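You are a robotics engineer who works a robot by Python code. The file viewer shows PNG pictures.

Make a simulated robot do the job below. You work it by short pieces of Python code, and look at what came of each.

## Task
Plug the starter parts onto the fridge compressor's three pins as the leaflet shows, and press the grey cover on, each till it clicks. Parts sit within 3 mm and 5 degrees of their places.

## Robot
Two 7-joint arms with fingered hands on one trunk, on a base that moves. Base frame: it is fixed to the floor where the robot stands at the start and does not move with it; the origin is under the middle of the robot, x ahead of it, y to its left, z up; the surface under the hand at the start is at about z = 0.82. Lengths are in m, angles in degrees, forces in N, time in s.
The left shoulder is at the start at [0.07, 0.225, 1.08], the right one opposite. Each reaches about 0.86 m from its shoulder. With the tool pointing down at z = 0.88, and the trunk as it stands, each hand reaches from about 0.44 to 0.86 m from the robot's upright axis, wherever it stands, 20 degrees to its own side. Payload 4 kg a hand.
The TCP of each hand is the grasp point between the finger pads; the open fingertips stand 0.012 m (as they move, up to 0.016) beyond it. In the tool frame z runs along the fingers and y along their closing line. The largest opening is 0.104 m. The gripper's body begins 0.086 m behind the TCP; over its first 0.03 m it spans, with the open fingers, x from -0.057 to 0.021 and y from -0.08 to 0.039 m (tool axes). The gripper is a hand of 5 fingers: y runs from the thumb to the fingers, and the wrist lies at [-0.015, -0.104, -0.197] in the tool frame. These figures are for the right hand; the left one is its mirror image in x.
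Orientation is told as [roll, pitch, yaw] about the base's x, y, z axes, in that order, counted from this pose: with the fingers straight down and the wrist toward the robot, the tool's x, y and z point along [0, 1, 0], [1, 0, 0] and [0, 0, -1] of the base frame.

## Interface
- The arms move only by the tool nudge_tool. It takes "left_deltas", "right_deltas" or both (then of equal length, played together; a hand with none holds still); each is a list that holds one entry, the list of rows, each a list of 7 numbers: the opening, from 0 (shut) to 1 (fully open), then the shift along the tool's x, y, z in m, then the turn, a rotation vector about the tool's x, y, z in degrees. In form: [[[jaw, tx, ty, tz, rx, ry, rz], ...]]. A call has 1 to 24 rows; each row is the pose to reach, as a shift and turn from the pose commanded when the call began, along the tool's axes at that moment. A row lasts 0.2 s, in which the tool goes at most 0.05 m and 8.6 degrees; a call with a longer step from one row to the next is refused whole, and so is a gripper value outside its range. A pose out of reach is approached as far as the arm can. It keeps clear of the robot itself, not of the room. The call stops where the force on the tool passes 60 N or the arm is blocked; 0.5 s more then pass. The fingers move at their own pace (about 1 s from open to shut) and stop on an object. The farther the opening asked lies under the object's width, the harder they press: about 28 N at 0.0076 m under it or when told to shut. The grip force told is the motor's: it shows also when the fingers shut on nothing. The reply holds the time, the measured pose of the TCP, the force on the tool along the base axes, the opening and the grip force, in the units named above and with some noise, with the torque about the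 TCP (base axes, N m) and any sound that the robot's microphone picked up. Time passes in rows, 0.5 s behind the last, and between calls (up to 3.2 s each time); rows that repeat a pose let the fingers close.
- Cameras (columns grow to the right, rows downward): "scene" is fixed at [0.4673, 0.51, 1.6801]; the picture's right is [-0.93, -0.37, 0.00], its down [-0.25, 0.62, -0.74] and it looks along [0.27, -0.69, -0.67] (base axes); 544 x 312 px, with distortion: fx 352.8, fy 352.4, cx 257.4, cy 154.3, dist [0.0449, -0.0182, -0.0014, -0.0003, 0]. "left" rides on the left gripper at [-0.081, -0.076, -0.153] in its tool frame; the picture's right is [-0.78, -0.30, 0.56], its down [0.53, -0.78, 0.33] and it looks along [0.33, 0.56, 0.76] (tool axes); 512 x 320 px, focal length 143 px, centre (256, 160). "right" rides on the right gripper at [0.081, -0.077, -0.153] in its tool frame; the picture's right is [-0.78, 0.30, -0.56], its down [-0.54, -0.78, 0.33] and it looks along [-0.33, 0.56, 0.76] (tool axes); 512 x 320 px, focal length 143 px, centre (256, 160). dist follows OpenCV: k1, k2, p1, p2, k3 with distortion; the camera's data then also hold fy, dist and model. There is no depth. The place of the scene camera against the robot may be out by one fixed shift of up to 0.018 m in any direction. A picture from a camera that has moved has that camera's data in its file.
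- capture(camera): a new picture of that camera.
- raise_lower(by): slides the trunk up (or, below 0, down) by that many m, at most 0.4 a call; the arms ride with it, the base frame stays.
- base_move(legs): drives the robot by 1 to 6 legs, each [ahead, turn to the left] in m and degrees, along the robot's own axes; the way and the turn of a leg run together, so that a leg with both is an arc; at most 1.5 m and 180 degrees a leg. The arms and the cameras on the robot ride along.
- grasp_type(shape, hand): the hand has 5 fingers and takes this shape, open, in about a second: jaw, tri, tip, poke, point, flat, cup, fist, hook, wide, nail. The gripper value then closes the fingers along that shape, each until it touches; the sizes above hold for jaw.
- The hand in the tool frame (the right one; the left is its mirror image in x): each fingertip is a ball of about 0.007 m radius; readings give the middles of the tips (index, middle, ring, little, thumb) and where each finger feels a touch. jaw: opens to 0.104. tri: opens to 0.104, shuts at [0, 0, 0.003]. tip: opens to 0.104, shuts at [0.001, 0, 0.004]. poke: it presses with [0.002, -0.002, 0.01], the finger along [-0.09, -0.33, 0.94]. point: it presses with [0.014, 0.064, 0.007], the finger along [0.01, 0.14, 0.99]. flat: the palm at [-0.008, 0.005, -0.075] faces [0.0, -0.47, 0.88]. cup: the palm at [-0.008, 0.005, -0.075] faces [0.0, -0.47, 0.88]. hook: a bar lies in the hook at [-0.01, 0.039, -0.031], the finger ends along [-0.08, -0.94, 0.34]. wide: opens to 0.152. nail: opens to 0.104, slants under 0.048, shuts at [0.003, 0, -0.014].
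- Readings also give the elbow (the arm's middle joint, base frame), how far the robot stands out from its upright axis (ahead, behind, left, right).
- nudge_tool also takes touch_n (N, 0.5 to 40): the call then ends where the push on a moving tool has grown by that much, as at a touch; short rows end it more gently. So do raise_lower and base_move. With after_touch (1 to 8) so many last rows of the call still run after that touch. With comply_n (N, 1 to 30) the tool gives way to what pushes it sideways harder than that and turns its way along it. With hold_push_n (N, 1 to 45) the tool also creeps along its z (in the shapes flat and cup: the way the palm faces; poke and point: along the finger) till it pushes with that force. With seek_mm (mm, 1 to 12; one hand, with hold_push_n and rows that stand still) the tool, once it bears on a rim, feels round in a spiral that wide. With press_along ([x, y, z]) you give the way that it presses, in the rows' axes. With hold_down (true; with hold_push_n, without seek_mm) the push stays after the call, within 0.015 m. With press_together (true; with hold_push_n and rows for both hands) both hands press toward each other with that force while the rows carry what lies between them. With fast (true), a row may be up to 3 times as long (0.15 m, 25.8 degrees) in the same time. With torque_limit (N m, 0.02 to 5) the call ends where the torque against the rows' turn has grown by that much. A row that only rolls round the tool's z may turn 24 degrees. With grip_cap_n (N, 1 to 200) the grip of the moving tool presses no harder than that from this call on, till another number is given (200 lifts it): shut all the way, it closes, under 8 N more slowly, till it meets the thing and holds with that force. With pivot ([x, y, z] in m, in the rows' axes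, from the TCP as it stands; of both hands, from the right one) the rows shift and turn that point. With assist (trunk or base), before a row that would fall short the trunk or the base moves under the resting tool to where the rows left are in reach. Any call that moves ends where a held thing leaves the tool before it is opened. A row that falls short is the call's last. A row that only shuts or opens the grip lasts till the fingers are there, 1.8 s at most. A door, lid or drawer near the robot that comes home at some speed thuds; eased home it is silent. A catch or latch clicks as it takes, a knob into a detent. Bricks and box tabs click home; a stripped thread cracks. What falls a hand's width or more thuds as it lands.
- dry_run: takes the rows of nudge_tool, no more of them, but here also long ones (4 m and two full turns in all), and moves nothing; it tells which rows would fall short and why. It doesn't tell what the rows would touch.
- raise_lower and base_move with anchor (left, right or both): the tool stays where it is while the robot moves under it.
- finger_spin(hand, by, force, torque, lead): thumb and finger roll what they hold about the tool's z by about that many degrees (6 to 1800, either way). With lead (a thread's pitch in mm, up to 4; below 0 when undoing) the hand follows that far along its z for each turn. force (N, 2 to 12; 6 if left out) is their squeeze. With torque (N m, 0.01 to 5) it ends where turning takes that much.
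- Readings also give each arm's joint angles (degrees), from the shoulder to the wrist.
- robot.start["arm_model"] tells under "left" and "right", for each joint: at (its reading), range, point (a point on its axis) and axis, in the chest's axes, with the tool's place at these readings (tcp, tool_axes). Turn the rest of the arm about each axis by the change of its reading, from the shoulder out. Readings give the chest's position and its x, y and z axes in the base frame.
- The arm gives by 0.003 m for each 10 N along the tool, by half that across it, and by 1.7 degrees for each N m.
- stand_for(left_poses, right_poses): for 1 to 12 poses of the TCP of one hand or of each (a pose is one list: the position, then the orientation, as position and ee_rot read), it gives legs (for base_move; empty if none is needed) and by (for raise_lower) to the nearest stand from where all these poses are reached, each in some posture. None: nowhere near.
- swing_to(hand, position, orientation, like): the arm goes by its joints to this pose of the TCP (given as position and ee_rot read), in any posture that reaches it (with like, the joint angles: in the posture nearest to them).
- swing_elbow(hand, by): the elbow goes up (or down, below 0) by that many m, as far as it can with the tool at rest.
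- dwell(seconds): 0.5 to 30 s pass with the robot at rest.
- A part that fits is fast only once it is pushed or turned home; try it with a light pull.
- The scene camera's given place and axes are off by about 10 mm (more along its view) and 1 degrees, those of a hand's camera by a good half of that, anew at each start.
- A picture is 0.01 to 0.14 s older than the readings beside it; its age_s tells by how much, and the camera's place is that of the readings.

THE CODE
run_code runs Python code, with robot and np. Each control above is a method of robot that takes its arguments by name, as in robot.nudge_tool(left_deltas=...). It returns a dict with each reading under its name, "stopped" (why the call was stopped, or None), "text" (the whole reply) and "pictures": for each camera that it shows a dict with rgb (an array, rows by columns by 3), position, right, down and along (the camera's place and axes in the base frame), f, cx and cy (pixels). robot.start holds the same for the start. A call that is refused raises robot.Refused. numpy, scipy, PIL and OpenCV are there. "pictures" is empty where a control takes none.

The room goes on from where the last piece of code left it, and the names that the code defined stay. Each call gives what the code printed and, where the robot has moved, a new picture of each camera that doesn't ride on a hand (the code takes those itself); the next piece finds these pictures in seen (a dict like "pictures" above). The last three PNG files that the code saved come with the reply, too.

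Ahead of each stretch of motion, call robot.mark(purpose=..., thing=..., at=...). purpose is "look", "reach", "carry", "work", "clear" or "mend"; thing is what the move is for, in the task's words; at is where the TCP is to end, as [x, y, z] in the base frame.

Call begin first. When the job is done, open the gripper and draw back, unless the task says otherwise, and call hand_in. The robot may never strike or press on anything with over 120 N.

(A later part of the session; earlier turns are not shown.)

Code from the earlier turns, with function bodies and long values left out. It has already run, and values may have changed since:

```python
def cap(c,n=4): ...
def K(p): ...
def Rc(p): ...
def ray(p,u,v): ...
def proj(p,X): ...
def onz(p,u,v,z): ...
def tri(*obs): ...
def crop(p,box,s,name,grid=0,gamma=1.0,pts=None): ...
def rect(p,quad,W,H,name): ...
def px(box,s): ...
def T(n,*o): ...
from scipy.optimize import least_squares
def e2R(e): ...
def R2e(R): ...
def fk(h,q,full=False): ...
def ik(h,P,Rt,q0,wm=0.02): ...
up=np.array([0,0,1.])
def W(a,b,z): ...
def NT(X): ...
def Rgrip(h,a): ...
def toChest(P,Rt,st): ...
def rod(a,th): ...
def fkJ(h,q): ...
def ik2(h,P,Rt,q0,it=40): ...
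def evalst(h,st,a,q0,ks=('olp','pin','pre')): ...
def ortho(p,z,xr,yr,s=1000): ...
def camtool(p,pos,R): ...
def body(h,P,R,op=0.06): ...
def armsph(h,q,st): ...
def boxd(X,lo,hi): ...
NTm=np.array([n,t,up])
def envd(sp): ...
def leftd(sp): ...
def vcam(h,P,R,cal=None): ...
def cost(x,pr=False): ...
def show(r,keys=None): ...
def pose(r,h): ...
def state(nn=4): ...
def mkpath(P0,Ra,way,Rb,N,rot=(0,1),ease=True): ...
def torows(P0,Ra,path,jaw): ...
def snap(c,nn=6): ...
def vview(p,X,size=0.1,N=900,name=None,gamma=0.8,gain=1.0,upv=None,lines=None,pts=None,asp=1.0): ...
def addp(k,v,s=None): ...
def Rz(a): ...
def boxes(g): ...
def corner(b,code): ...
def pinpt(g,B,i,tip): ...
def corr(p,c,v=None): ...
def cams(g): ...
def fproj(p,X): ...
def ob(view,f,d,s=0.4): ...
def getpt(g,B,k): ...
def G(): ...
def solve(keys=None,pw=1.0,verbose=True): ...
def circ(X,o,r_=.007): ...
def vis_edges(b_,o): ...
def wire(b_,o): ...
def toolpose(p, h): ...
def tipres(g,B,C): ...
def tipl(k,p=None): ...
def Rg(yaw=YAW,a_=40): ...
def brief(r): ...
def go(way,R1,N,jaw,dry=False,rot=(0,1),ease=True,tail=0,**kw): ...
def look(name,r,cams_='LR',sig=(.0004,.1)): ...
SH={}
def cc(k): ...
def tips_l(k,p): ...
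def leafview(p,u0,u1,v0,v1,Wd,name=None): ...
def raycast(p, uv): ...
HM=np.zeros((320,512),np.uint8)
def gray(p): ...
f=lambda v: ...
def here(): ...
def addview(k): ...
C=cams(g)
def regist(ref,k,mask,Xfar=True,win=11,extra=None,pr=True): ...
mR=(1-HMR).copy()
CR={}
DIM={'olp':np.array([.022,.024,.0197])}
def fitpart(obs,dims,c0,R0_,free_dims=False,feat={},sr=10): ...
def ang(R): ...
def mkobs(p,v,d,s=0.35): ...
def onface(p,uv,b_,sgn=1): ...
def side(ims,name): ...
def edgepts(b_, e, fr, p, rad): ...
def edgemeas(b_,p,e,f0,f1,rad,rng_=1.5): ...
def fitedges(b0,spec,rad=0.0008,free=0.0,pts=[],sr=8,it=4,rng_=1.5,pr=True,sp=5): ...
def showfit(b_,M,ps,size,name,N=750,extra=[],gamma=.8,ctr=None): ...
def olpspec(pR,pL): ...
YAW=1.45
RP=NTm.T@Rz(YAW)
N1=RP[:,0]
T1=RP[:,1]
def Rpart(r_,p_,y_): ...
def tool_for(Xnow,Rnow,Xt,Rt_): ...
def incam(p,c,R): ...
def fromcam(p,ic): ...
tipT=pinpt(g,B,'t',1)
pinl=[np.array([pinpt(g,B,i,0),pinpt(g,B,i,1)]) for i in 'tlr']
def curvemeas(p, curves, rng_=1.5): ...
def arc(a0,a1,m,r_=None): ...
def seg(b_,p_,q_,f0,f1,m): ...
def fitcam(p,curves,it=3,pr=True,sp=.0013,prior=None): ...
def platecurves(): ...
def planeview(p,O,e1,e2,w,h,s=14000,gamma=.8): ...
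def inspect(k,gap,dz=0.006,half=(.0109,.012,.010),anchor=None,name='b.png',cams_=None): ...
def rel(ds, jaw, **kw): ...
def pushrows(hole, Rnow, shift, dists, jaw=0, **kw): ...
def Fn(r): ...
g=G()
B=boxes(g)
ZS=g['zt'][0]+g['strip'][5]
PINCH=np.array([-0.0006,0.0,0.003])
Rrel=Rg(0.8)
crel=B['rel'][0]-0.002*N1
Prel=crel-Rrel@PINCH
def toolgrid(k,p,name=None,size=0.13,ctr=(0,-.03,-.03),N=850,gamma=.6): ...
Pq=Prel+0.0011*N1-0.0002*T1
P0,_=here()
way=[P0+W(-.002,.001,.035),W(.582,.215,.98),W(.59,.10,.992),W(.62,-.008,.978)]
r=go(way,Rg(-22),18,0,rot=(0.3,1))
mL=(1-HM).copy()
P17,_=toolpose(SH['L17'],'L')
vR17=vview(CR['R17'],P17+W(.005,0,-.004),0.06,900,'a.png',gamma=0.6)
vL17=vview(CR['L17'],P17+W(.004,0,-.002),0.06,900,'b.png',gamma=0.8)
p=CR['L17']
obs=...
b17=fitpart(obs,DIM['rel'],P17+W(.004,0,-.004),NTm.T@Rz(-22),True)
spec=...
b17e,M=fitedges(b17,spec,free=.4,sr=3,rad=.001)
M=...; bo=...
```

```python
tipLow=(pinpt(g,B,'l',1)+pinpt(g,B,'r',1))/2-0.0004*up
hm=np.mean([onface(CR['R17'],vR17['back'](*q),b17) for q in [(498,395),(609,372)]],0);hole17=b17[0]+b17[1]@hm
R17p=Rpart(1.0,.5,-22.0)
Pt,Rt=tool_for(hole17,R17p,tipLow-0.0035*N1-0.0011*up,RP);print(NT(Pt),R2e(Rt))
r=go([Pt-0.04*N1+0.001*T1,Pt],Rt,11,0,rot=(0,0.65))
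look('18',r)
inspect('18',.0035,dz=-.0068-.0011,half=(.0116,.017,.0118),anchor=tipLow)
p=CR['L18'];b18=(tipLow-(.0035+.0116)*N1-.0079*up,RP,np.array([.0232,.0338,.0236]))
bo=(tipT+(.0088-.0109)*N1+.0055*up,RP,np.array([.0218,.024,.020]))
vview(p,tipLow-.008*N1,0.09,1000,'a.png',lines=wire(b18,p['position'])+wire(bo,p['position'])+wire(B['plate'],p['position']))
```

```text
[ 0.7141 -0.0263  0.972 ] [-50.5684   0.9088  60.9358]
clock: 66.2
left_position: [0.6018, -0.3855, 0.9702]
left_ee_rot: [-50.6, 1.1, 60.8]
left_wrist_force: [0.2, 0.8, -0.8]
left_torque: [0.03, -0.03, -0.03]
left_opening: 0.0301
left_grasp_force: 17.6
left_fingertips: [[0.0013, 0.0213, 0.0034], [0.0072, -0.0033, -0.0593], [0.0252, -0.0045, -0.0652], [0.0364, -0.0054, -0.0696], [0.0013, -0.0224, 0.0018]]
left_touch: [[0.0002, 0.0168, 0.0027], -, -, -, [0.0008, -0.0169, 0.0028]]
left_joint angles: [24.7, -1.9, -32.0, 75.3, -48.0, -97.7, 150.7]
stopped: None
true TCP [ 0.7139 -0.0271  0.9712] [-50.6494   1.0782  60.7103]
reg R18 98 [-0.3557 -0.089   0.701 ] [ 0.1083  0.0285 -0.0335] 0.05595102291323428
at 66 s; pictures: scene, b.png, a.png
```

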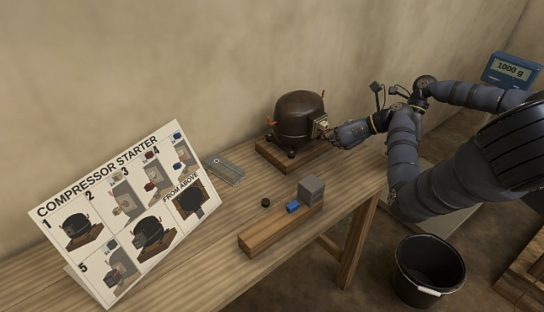

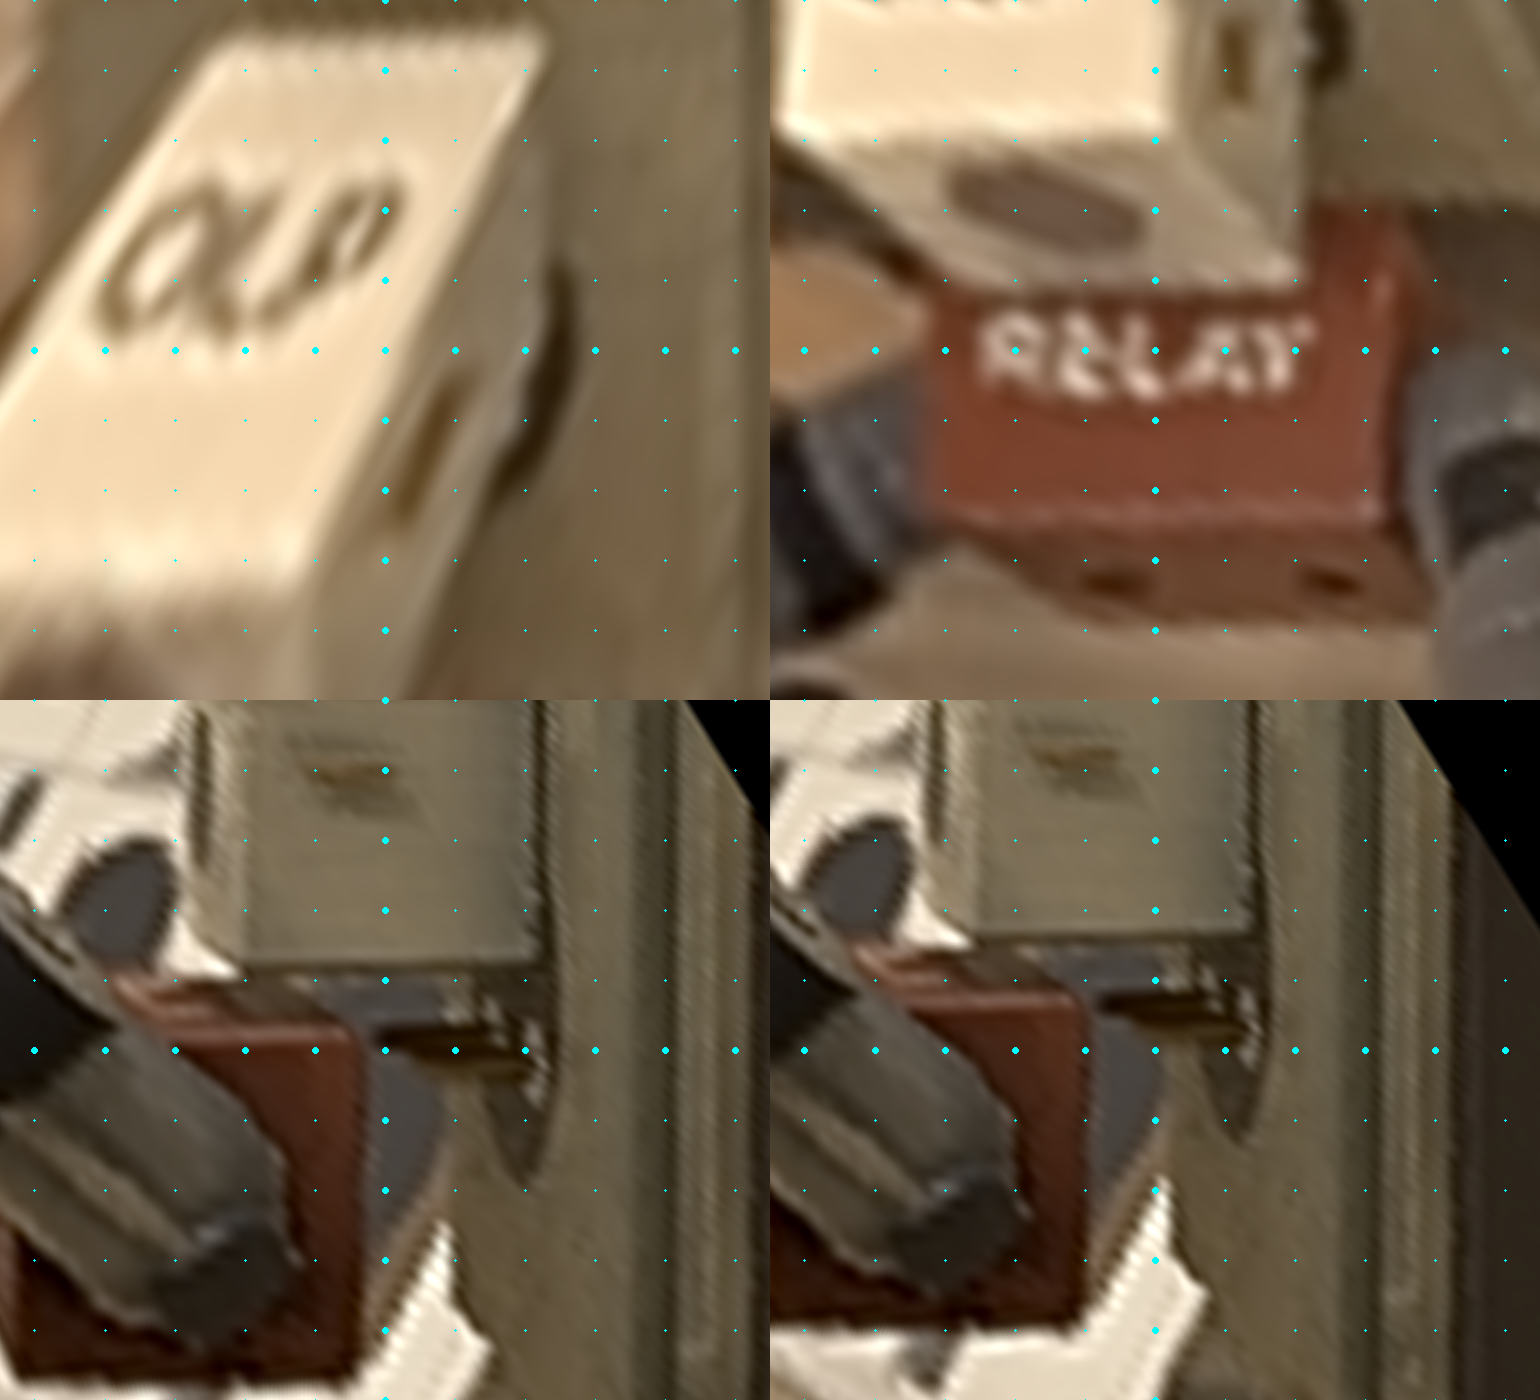

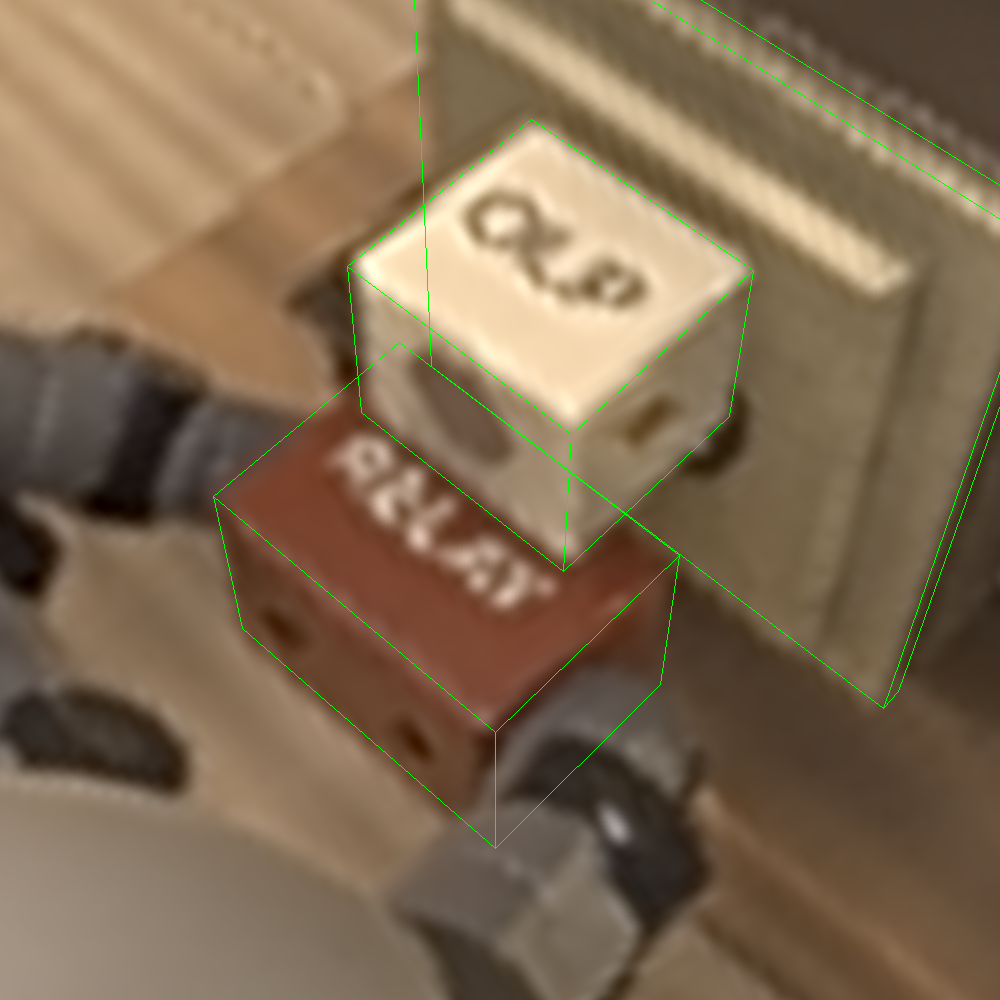

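```python
robot.mark(purpose='work',thing='red relay onto the two lower pins',at=list(here()[0]+0.0136*N1+.0012*up))
hole=here()[0]+W(.015,0,.002)
r=pushrows(hole,Rpart(-0.3,0,YAW+0.3),(0,0,.0013),[.001,.0025,.004,.0055,.007,.009,.011,.013,.015,.017,.019,.021,.021,.021],touch_n=13)
look('19',r);inspect('19',-.0088,dz=-.0068,half=(.0116,.017,.0118),anchor=tipLow)
```

```text
pos [ 0.728  -0.0445  0.9729] F [-9.8 -0.5 -0.2] T [-0.    0.02  0.03] open 0.029 17.8 heard snap stopped None
true TCP [ 0.729  -0.0274  0.9735] [-50.2989   0.7343  60.5507]
reg R19 84 [-0.6084  0.8157 -0.3902] [-0.0948  0.0685 -0.1673] 0.14846036626980208
at 69 s; pictures: scene, b.png
```

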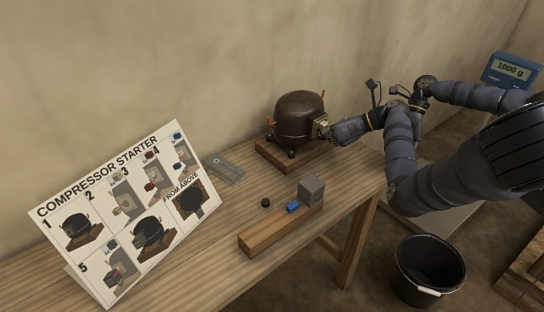

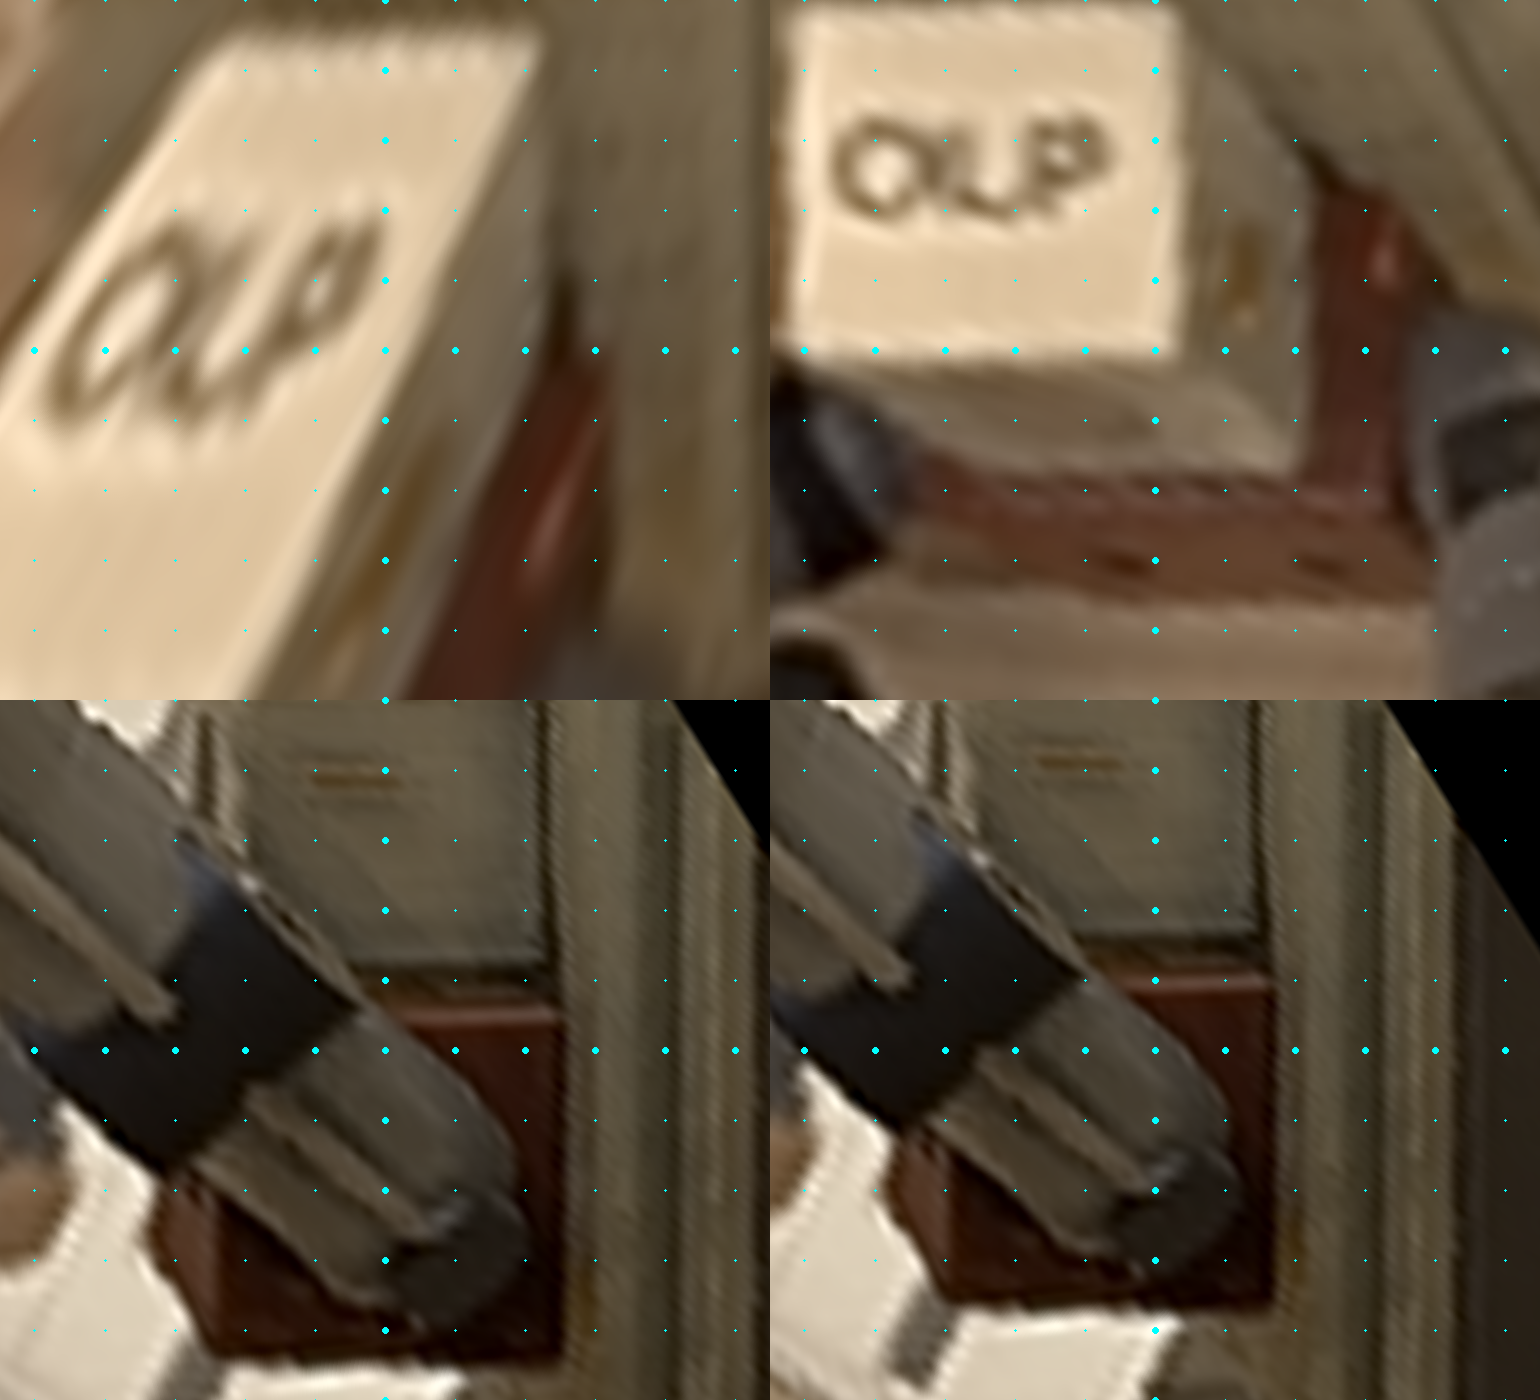

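```python
r=rel([(-.003,0,0),(-.006,0,0),(-.008,0,0),(-.008,0,0),(-.008,0,0)],0)
look('20',r);inspect('20',-.0088,dz=-.0068,half=(.0116,.017,.0118),anchor=tipLow)
```

```text
pos [ 0.7256 -0.045   0.9718] F [-1.1 -1.3 -1.6] T [0.07 0.03 0.01] open 0.029 17.8 heard None stopped None
true TCP [ 0.7271 -0.0267  0.9731] [-50.5393   0.5093  60.3503]
reg R20 98 [-0.621  -1.9037  0.615 ] [ 0.0287 -0.037  -0.0641] 0.07184231035672894
at 70 s; pictures: scene, b.png
```

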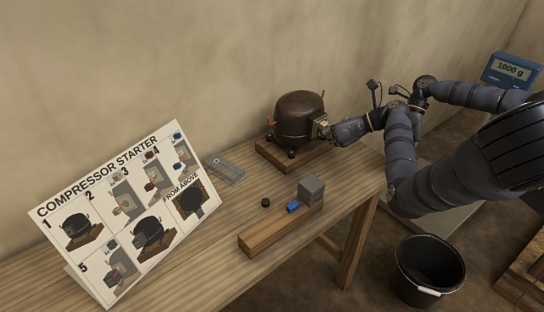

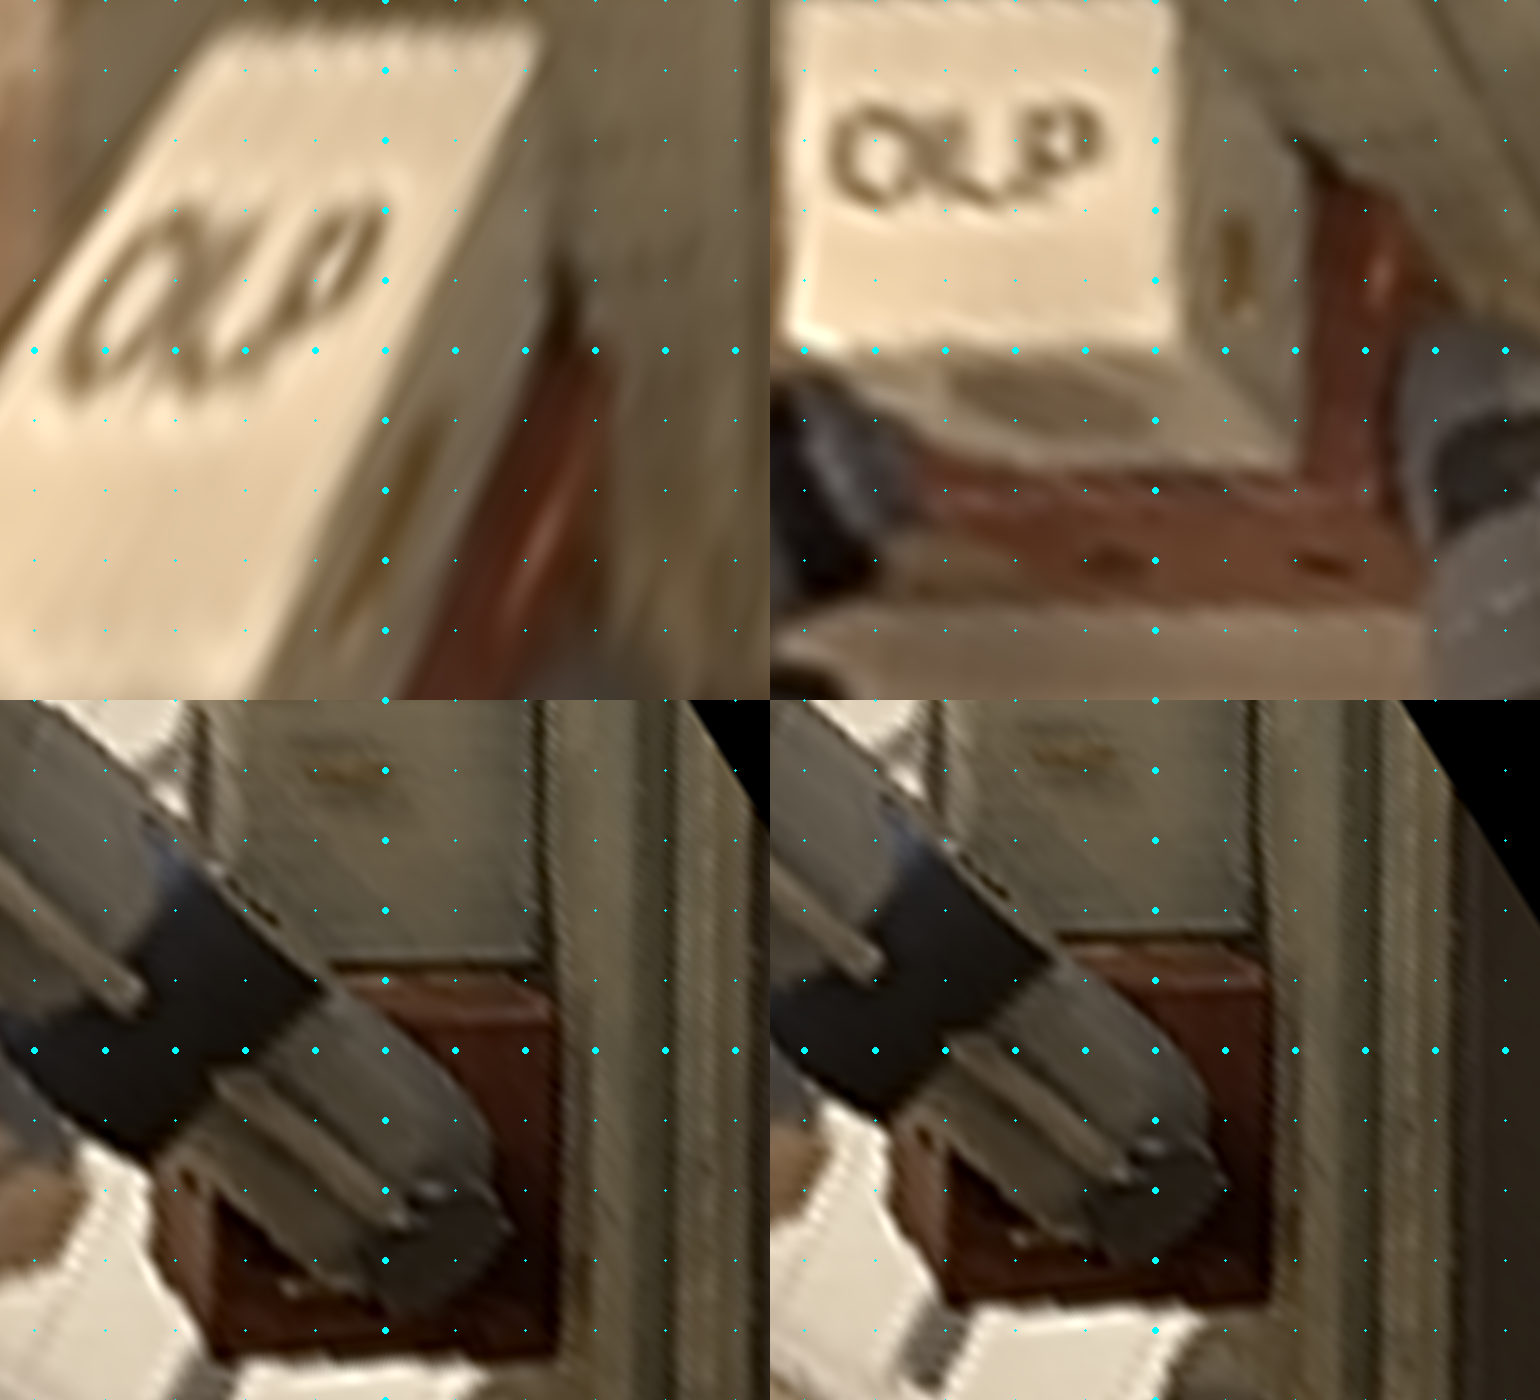

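```python
r=rel([(-.001,-.0002,-.0003)]+[(-.002,-.0004,-.0005)]*3,0)
look('21',r);inspect('21',-.0088,dz=-.0068,half=(.0116,.017,.0118),anchor=tipLow)
```

```text
pos [ 0.7259 -0.045   0.9718] F [ 2.4 -0.9 -1.4] T [ 0.05 -0.01 -0.01] open 0.029 18.0 heard None stopped None
true TCP [ 0.7265 -0.0273  0.9721] [-50.5761   0.5122  60.4589]
reg R21 91 [-0.7653 -2.0268  0.7263] [ 0.0555 -0.0199 -0.0559] 0.1070256146001185
at 71 s; pictures: scene, b.png
```

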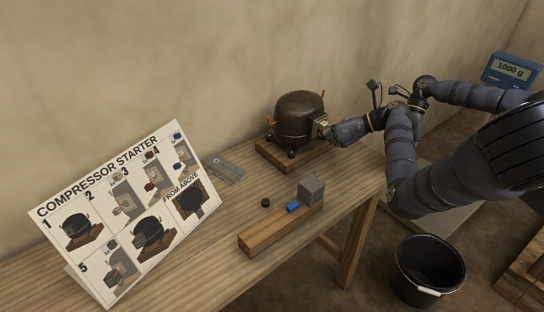

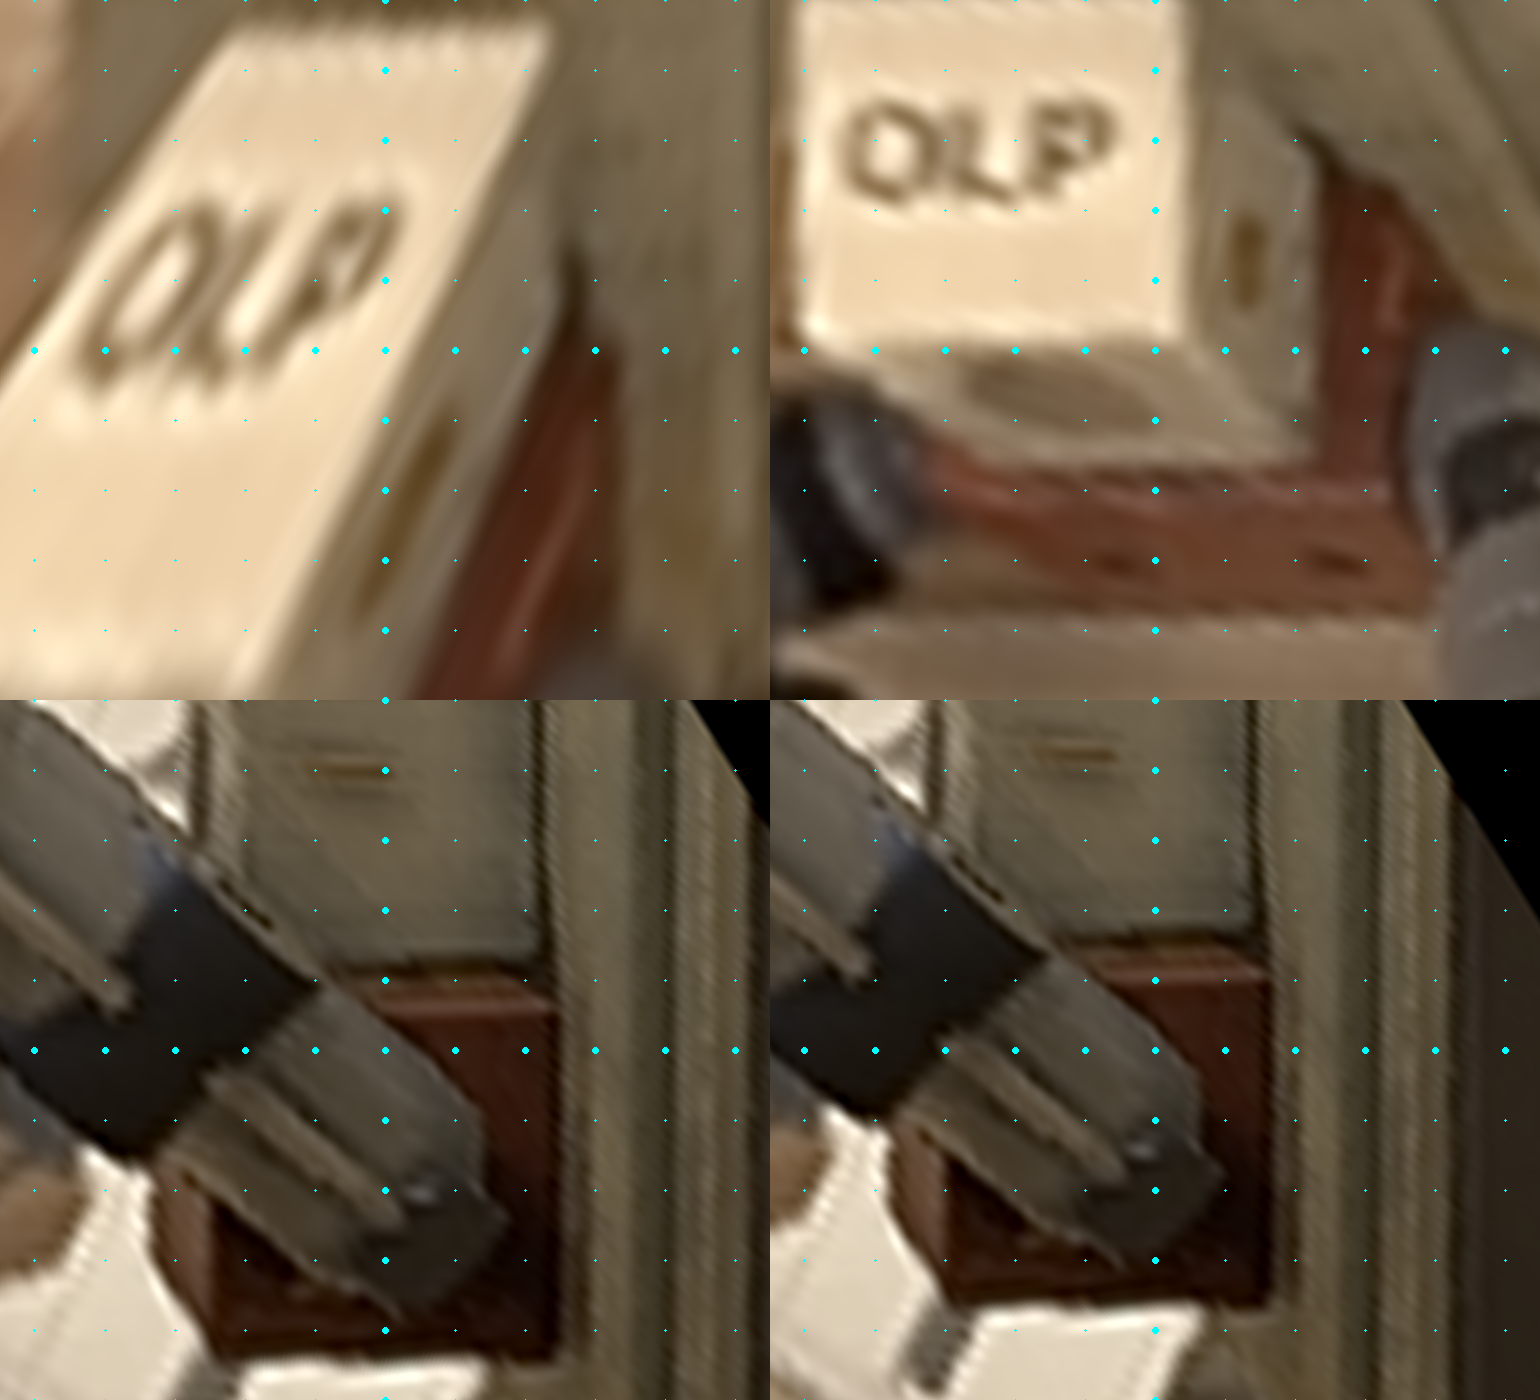

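```python
P0,Ra=here()
robot.mark(purpose='clear',thing='red relay',at=list(P0-0.045*N1))
r=rel([(.0013,-.0002,-.0004)]*3,[.28,.38,.48])
Rblu=Rg(-1.0);cblu=B['blu'][0]-0.002*N1;cblu[2]=ZS+0.012;Pblu=cblu-Rblu@PINCH
Ppre=Pblu-0.04*Rblu[:,2]+0.002*T1
P0,Ra=here()
way=[P0-0.045*N1,W(.605,.025,.985),W(.553,.135,.972),W(.548,.20,.945),Ppre]
robot.mark(purpose='reach',thing='blue capacitor',at=list(Pblu))
if r.get('heard') is None:
    r=go(way,Rblu,18,np.r_[np.full(8,.48),np.linspace(.48,.45,10)],rot=(0.15,0.9))
    look('22',r)
    CR['L22']=regist(C['L3'],'L22',mL)
    p=CR['L22'];vL22=vview(p,cblu+W(0,-.015,0),0.14,1200,'a.png',lines=tips_l('L22',p)+wire(B['cov'],p['position'])+wire(B['blu'],p['position'])+wire(B['strip'],p['position']))
    CR['R22']=regist(C['R2'],'R22',mR);vview(CR['R22'],tipLow,0.08,900,'b.png',gamma=.65)
```

```text
pos [ 0.7261 -0.0451  0.9715] F [ 0.1 -0.1  0. ] T [-0.01  0.04  0.02] open 0.0497 0.0 heard None stopped None
clock: 77.3
left_position: [0.6001, -0.1052, 0.9145]
left_ee_rot: [-50.1, -0.3, 58.7]
left_wrist_force: [-0.2, -0.2, 0.0]
left_torque: [0.01, 0.02, 0.0]
left_opening: 0.0477
left_grasp_force: 0.0
left_fingertips: [[-0.0012, 0.0301, 0.0037], [0.0087, -0.0045, -0.0473], [0.0247, -0.0069, -0.0559], [0.0359, -0.0086, -0.0609], [-0.0001, -0.0313, 0.003]]
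left_joint angles: [-19.8, 20.5, -14.5, 112.7, -45.8, -82.2, 151.1]
stopped: None
true TCP [0.5698 0.2135 0.9138] [-50.091   -0.2279  58.7741]
reg L22 113 [ 1.0355 -0.6515 -1.1322] [ 0.1098  0.1407 -0.1856] 0.6989799160110834
reg R22 144 [-0.3029 -1.4371  0.4645] [-0.0068 -0.0768 -0.0741] 0.03838535275752677
at 77 s; pictures: scene, a.png, b.png
```

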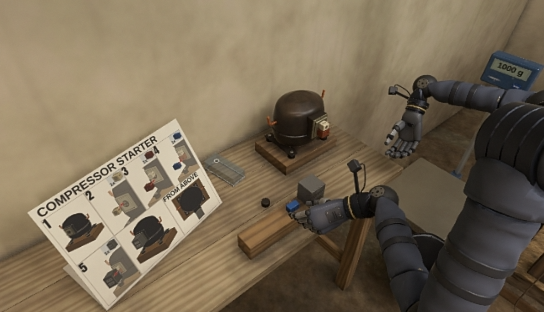

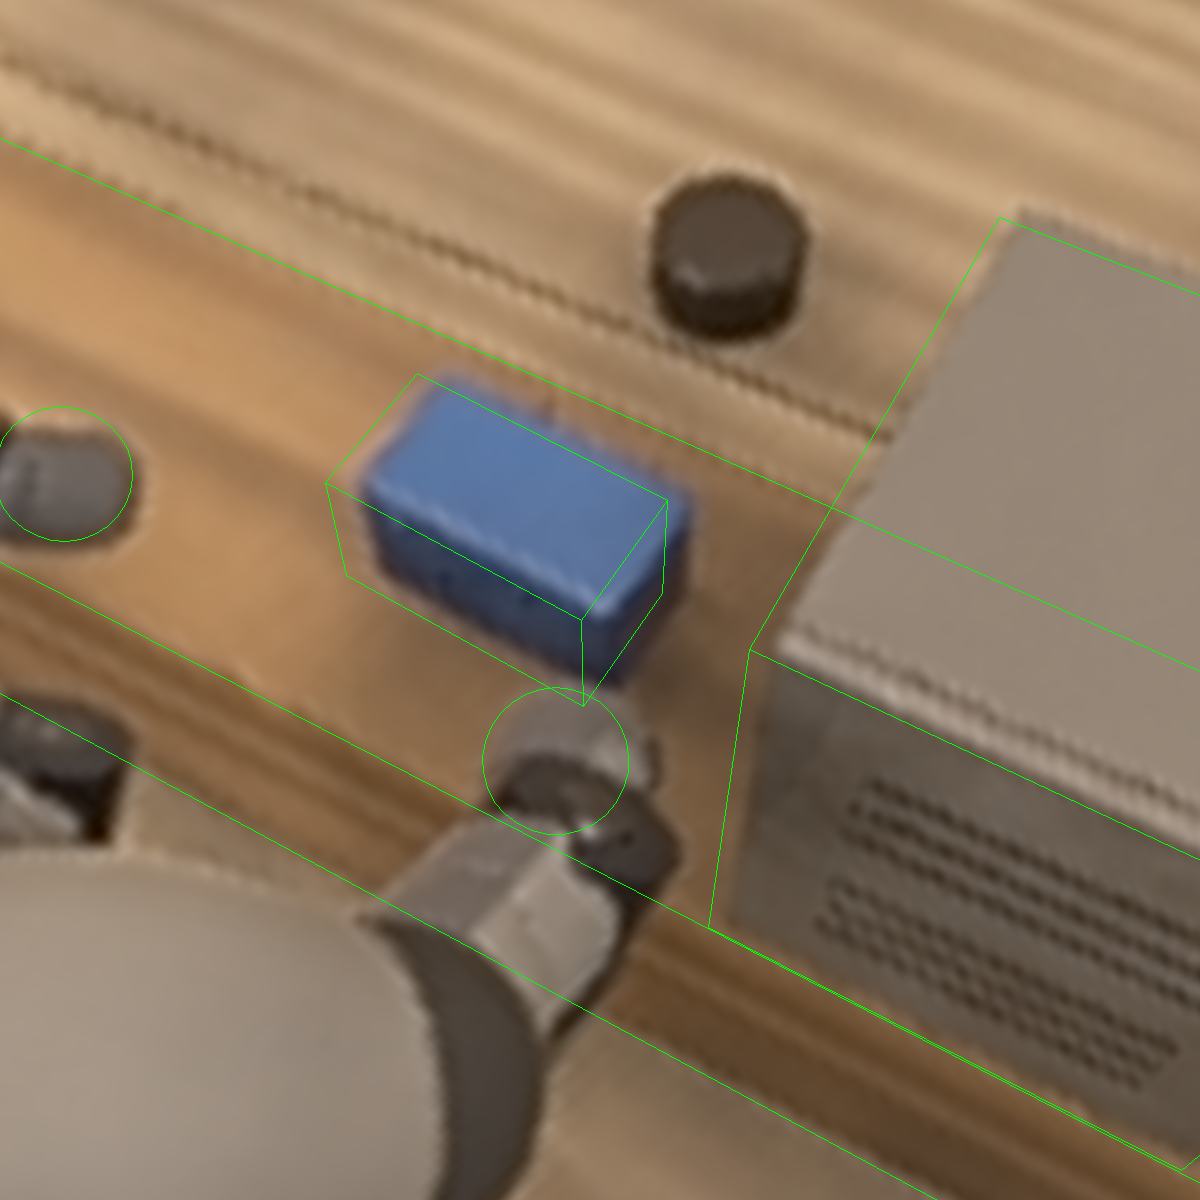

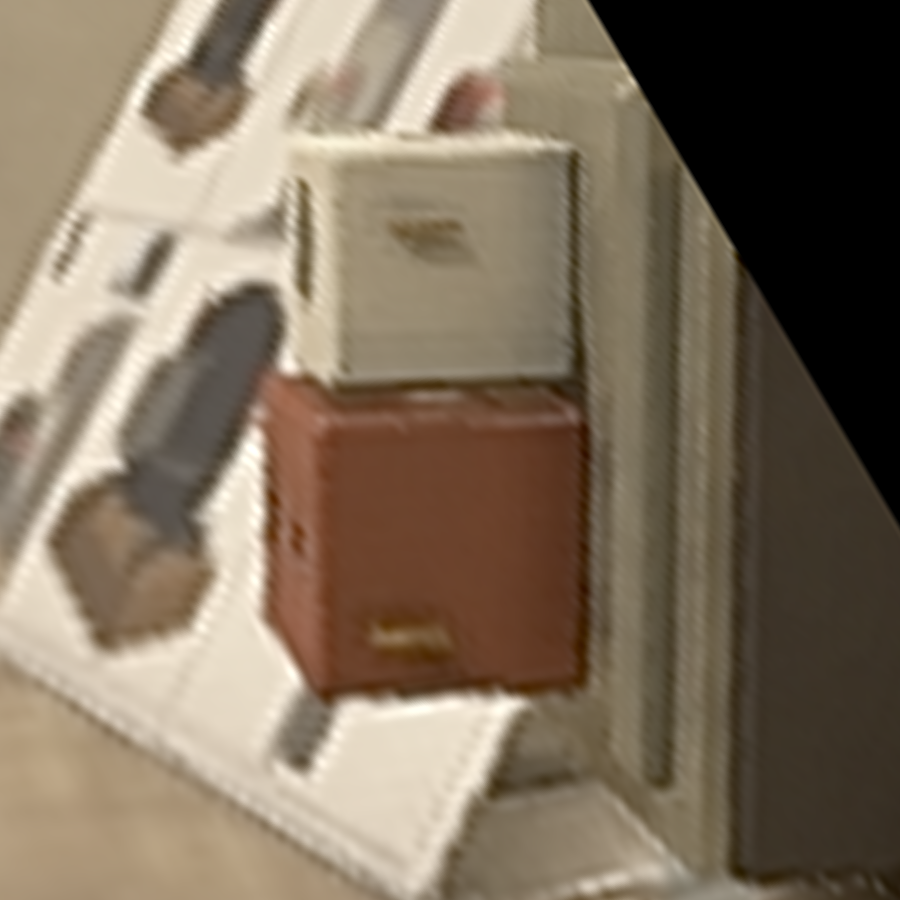

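```python
p=cc('L22')
def fitflat(p,b0,picks,v,sz=.0007):
    def mk(x): return (b0[0]+W(x[0],x[1],x[3])*1e-3,Rz(x[2])@b0[1],b0[2]+x[4:]*1e-3)
    def f(x): return np.r_[np.concatenate([(fproj(p,corner(mk(x),k))[0]-v['back'](*uv))/.35 for k,uv in picks.items()]),x[3]/(sz*1e3),x[4:]/.6]
    s=least_squares(f,np.zeros(7));b_=mk(s.x);print(NT(b_[0]),ang(b_[1]),b_[2],s.x.round(2),np.abs(s.fun).max().round(2));return b_
bb=fitflat(p,B['blu'],{'tfl':(444,370),'tfr':(697,497),'tnr':(605,617),'tnl':(356,484),'bnl':(378,578),'bnr':(610,700)},vL22)
bc=fitflat(p,B['cov'],{'tfl':(1024,210),'tnl':(773,650),'bnl':(728,925)},vL22)
P,R=here();print(NT(P),'blue right face',NT(corner(bb,'tnr')),'cover near-left',NT(corner(bc,'tnl')))
vview(p,cblu+W(0,-.015,0),0.14,1000,'a.png',lines=tips_l('L22',p)+wire(bc,p['position'])+wire(bb,p['position']))
side([toolgrid('L22',cc('L22')),toolgrid('L16',cc('L16'))],'b.png')
```

```text
[0.6049 0.208  0.8857] [ 0.    0.   -1.25] [0.0188 0.0346 0.0208] [ 1.08 -1.89  0.16 -0.07  0.19 -0.4   0.05] 0.95
[0.6048 0.1381 0.908 ] [0.   0.   1.36] [0.0537 0.0556 0.0647] [ 0.19 -1.22 -0.28  0.33  0.57  0.    0.12] 0.95
[0.5698 0.2135 0.9138] blue right face [0.5951 0.191  0.896 ] cover near-left [0.5773 0.1653 0.9403]
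at 77 s; pictures: a.png, b.png
```

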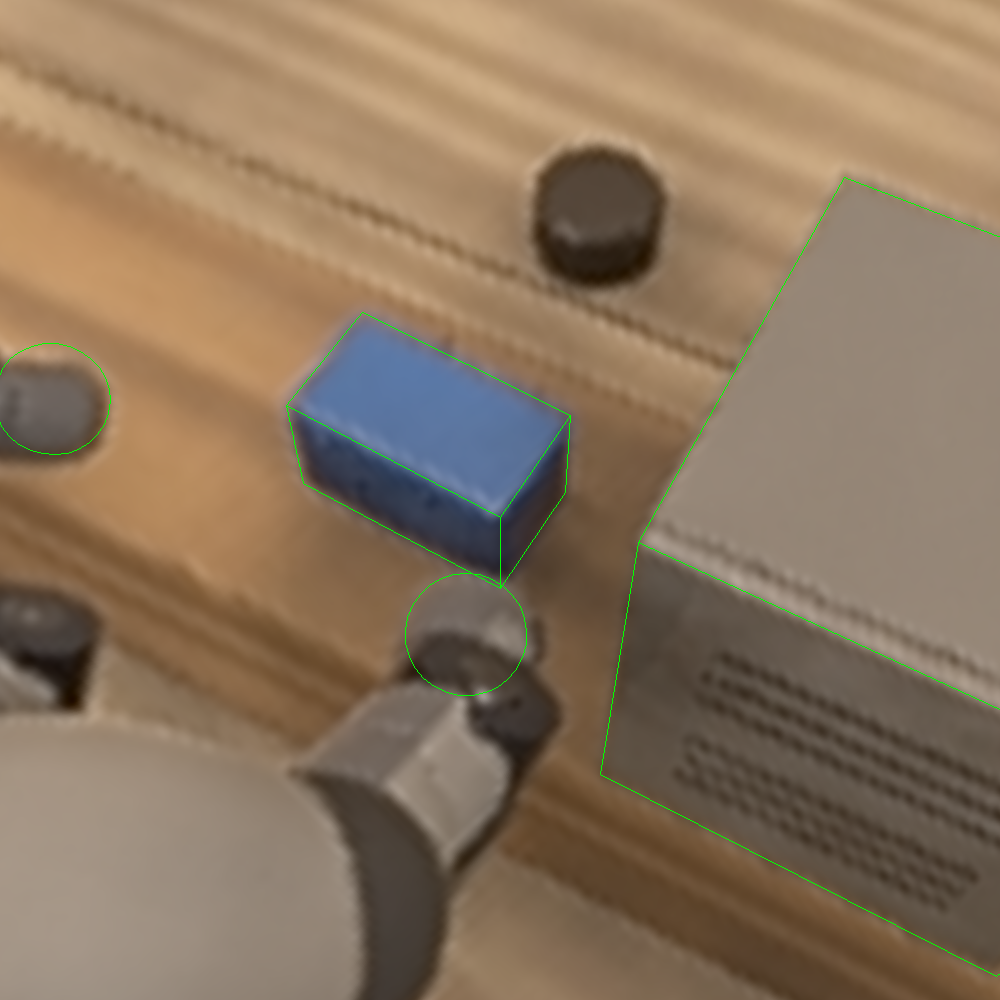

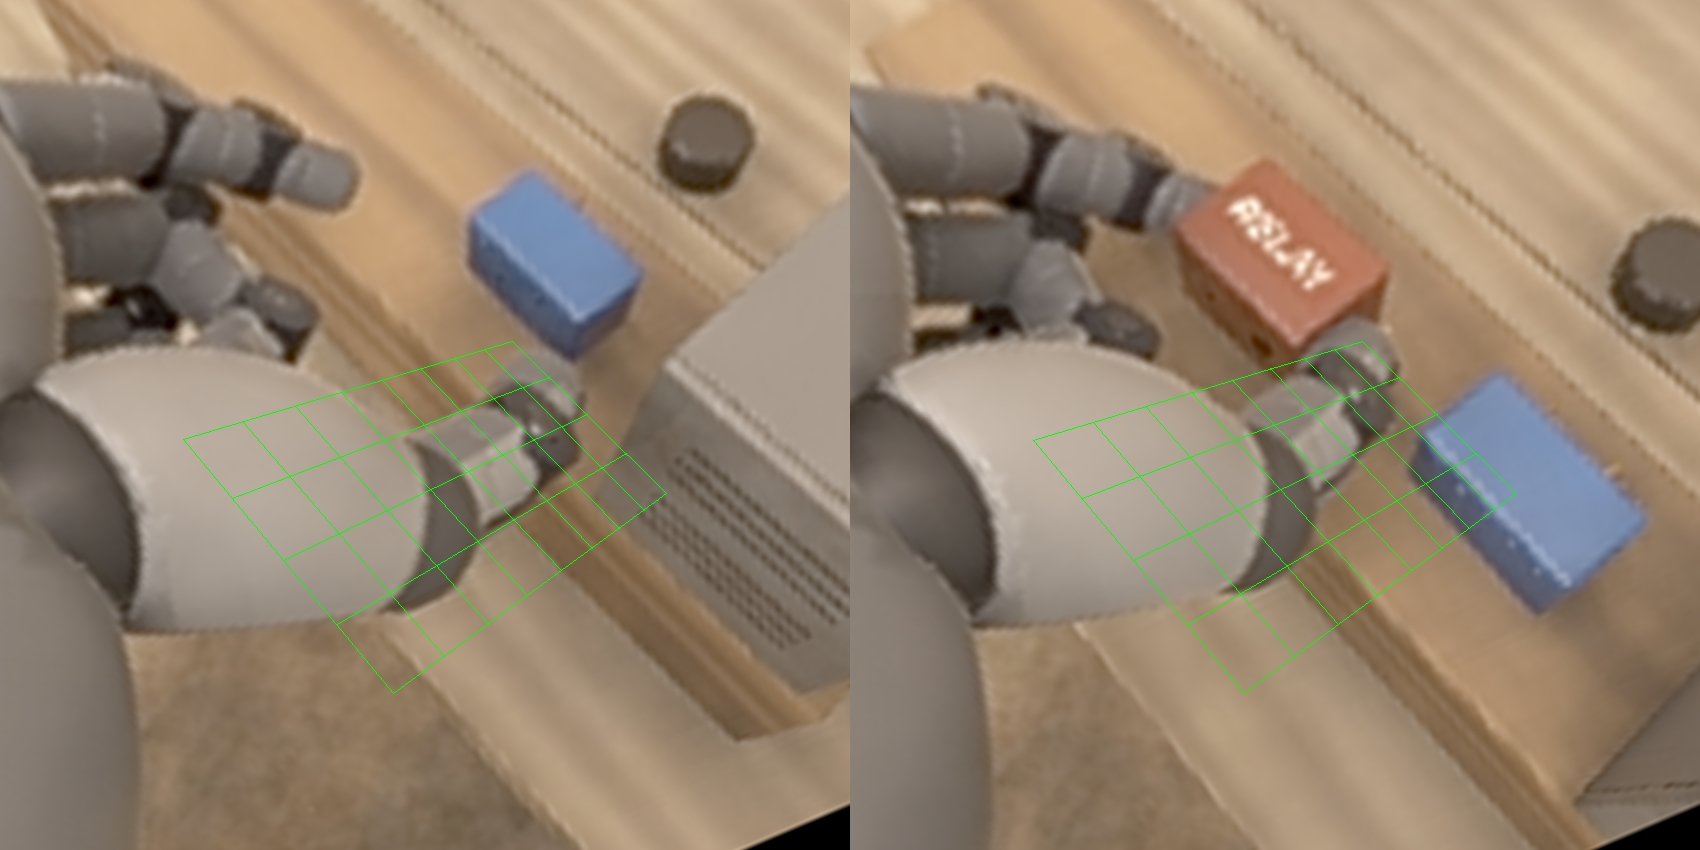

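```python
Rblu=Rg(-1.2);cblu=bb[0]-0.0015*N1;cblu[2]=ZS+0.0112;Pblu=cblu-Rblu@PINCH
P0,Ra=here();Pa=Pblu+0.0035*T1
pth=mkpath(P0,Ra,[Pa],Rblu,5)+[(Pblu+d*T1,Rblu) for d in (.002,.0006,.0004,.0004,.0004,.0004)]
r=robot.nudge_tool(left_deltas=torows(P0,Ra,pth,[.45]*5+[.41,.36,.31,.2,0,0]),grip_cap_n=18);brief(r)
look('23',r,'L')
p=cc('L23');vview(p,cblu+W(0,-.01,0),0.11,1000,'a.png',lines=tips_l('L23',p)+wire(bb,p['position'])+wire(bc,p['position']))
```

```text
clock: 80.1
left_position: [0.6224, -0.1257, 0.8891]
left_ee_rot: [-50.0, 0.0, 58.3]
left_wrist_force: [0.6, 1.0, 0.8]
left_mean force: [0.29, 0.22, 0.99]
left_torque: [0.06, -0.03, -0.05]
left_opening: 0.0311
left_grasp_force: 18.1
left_fingertips: [[-0.0004, 0.0211, 0.0043], [0.0093, -0.0024, -0.0592], [0.0254, -0.0052, -0.0653], [0.0368, -0.0063, -0.0692], [0.0001, -0.023, 0.0037]]
left_touch: [[0.0, 0.0183, 0.0034], -, -, -, [-0.0001, -0.018, 0.0031]]
left_joint angles: [-14.3, 19.6, -15.3, 104.2, -44.9, -78.9, 152.6]
stopped: None
true TCP [0.5992 0.208  0.8879] [-49.8295   0.0994  58.318 ]
at 80 s; pictures: scene, a.png
```

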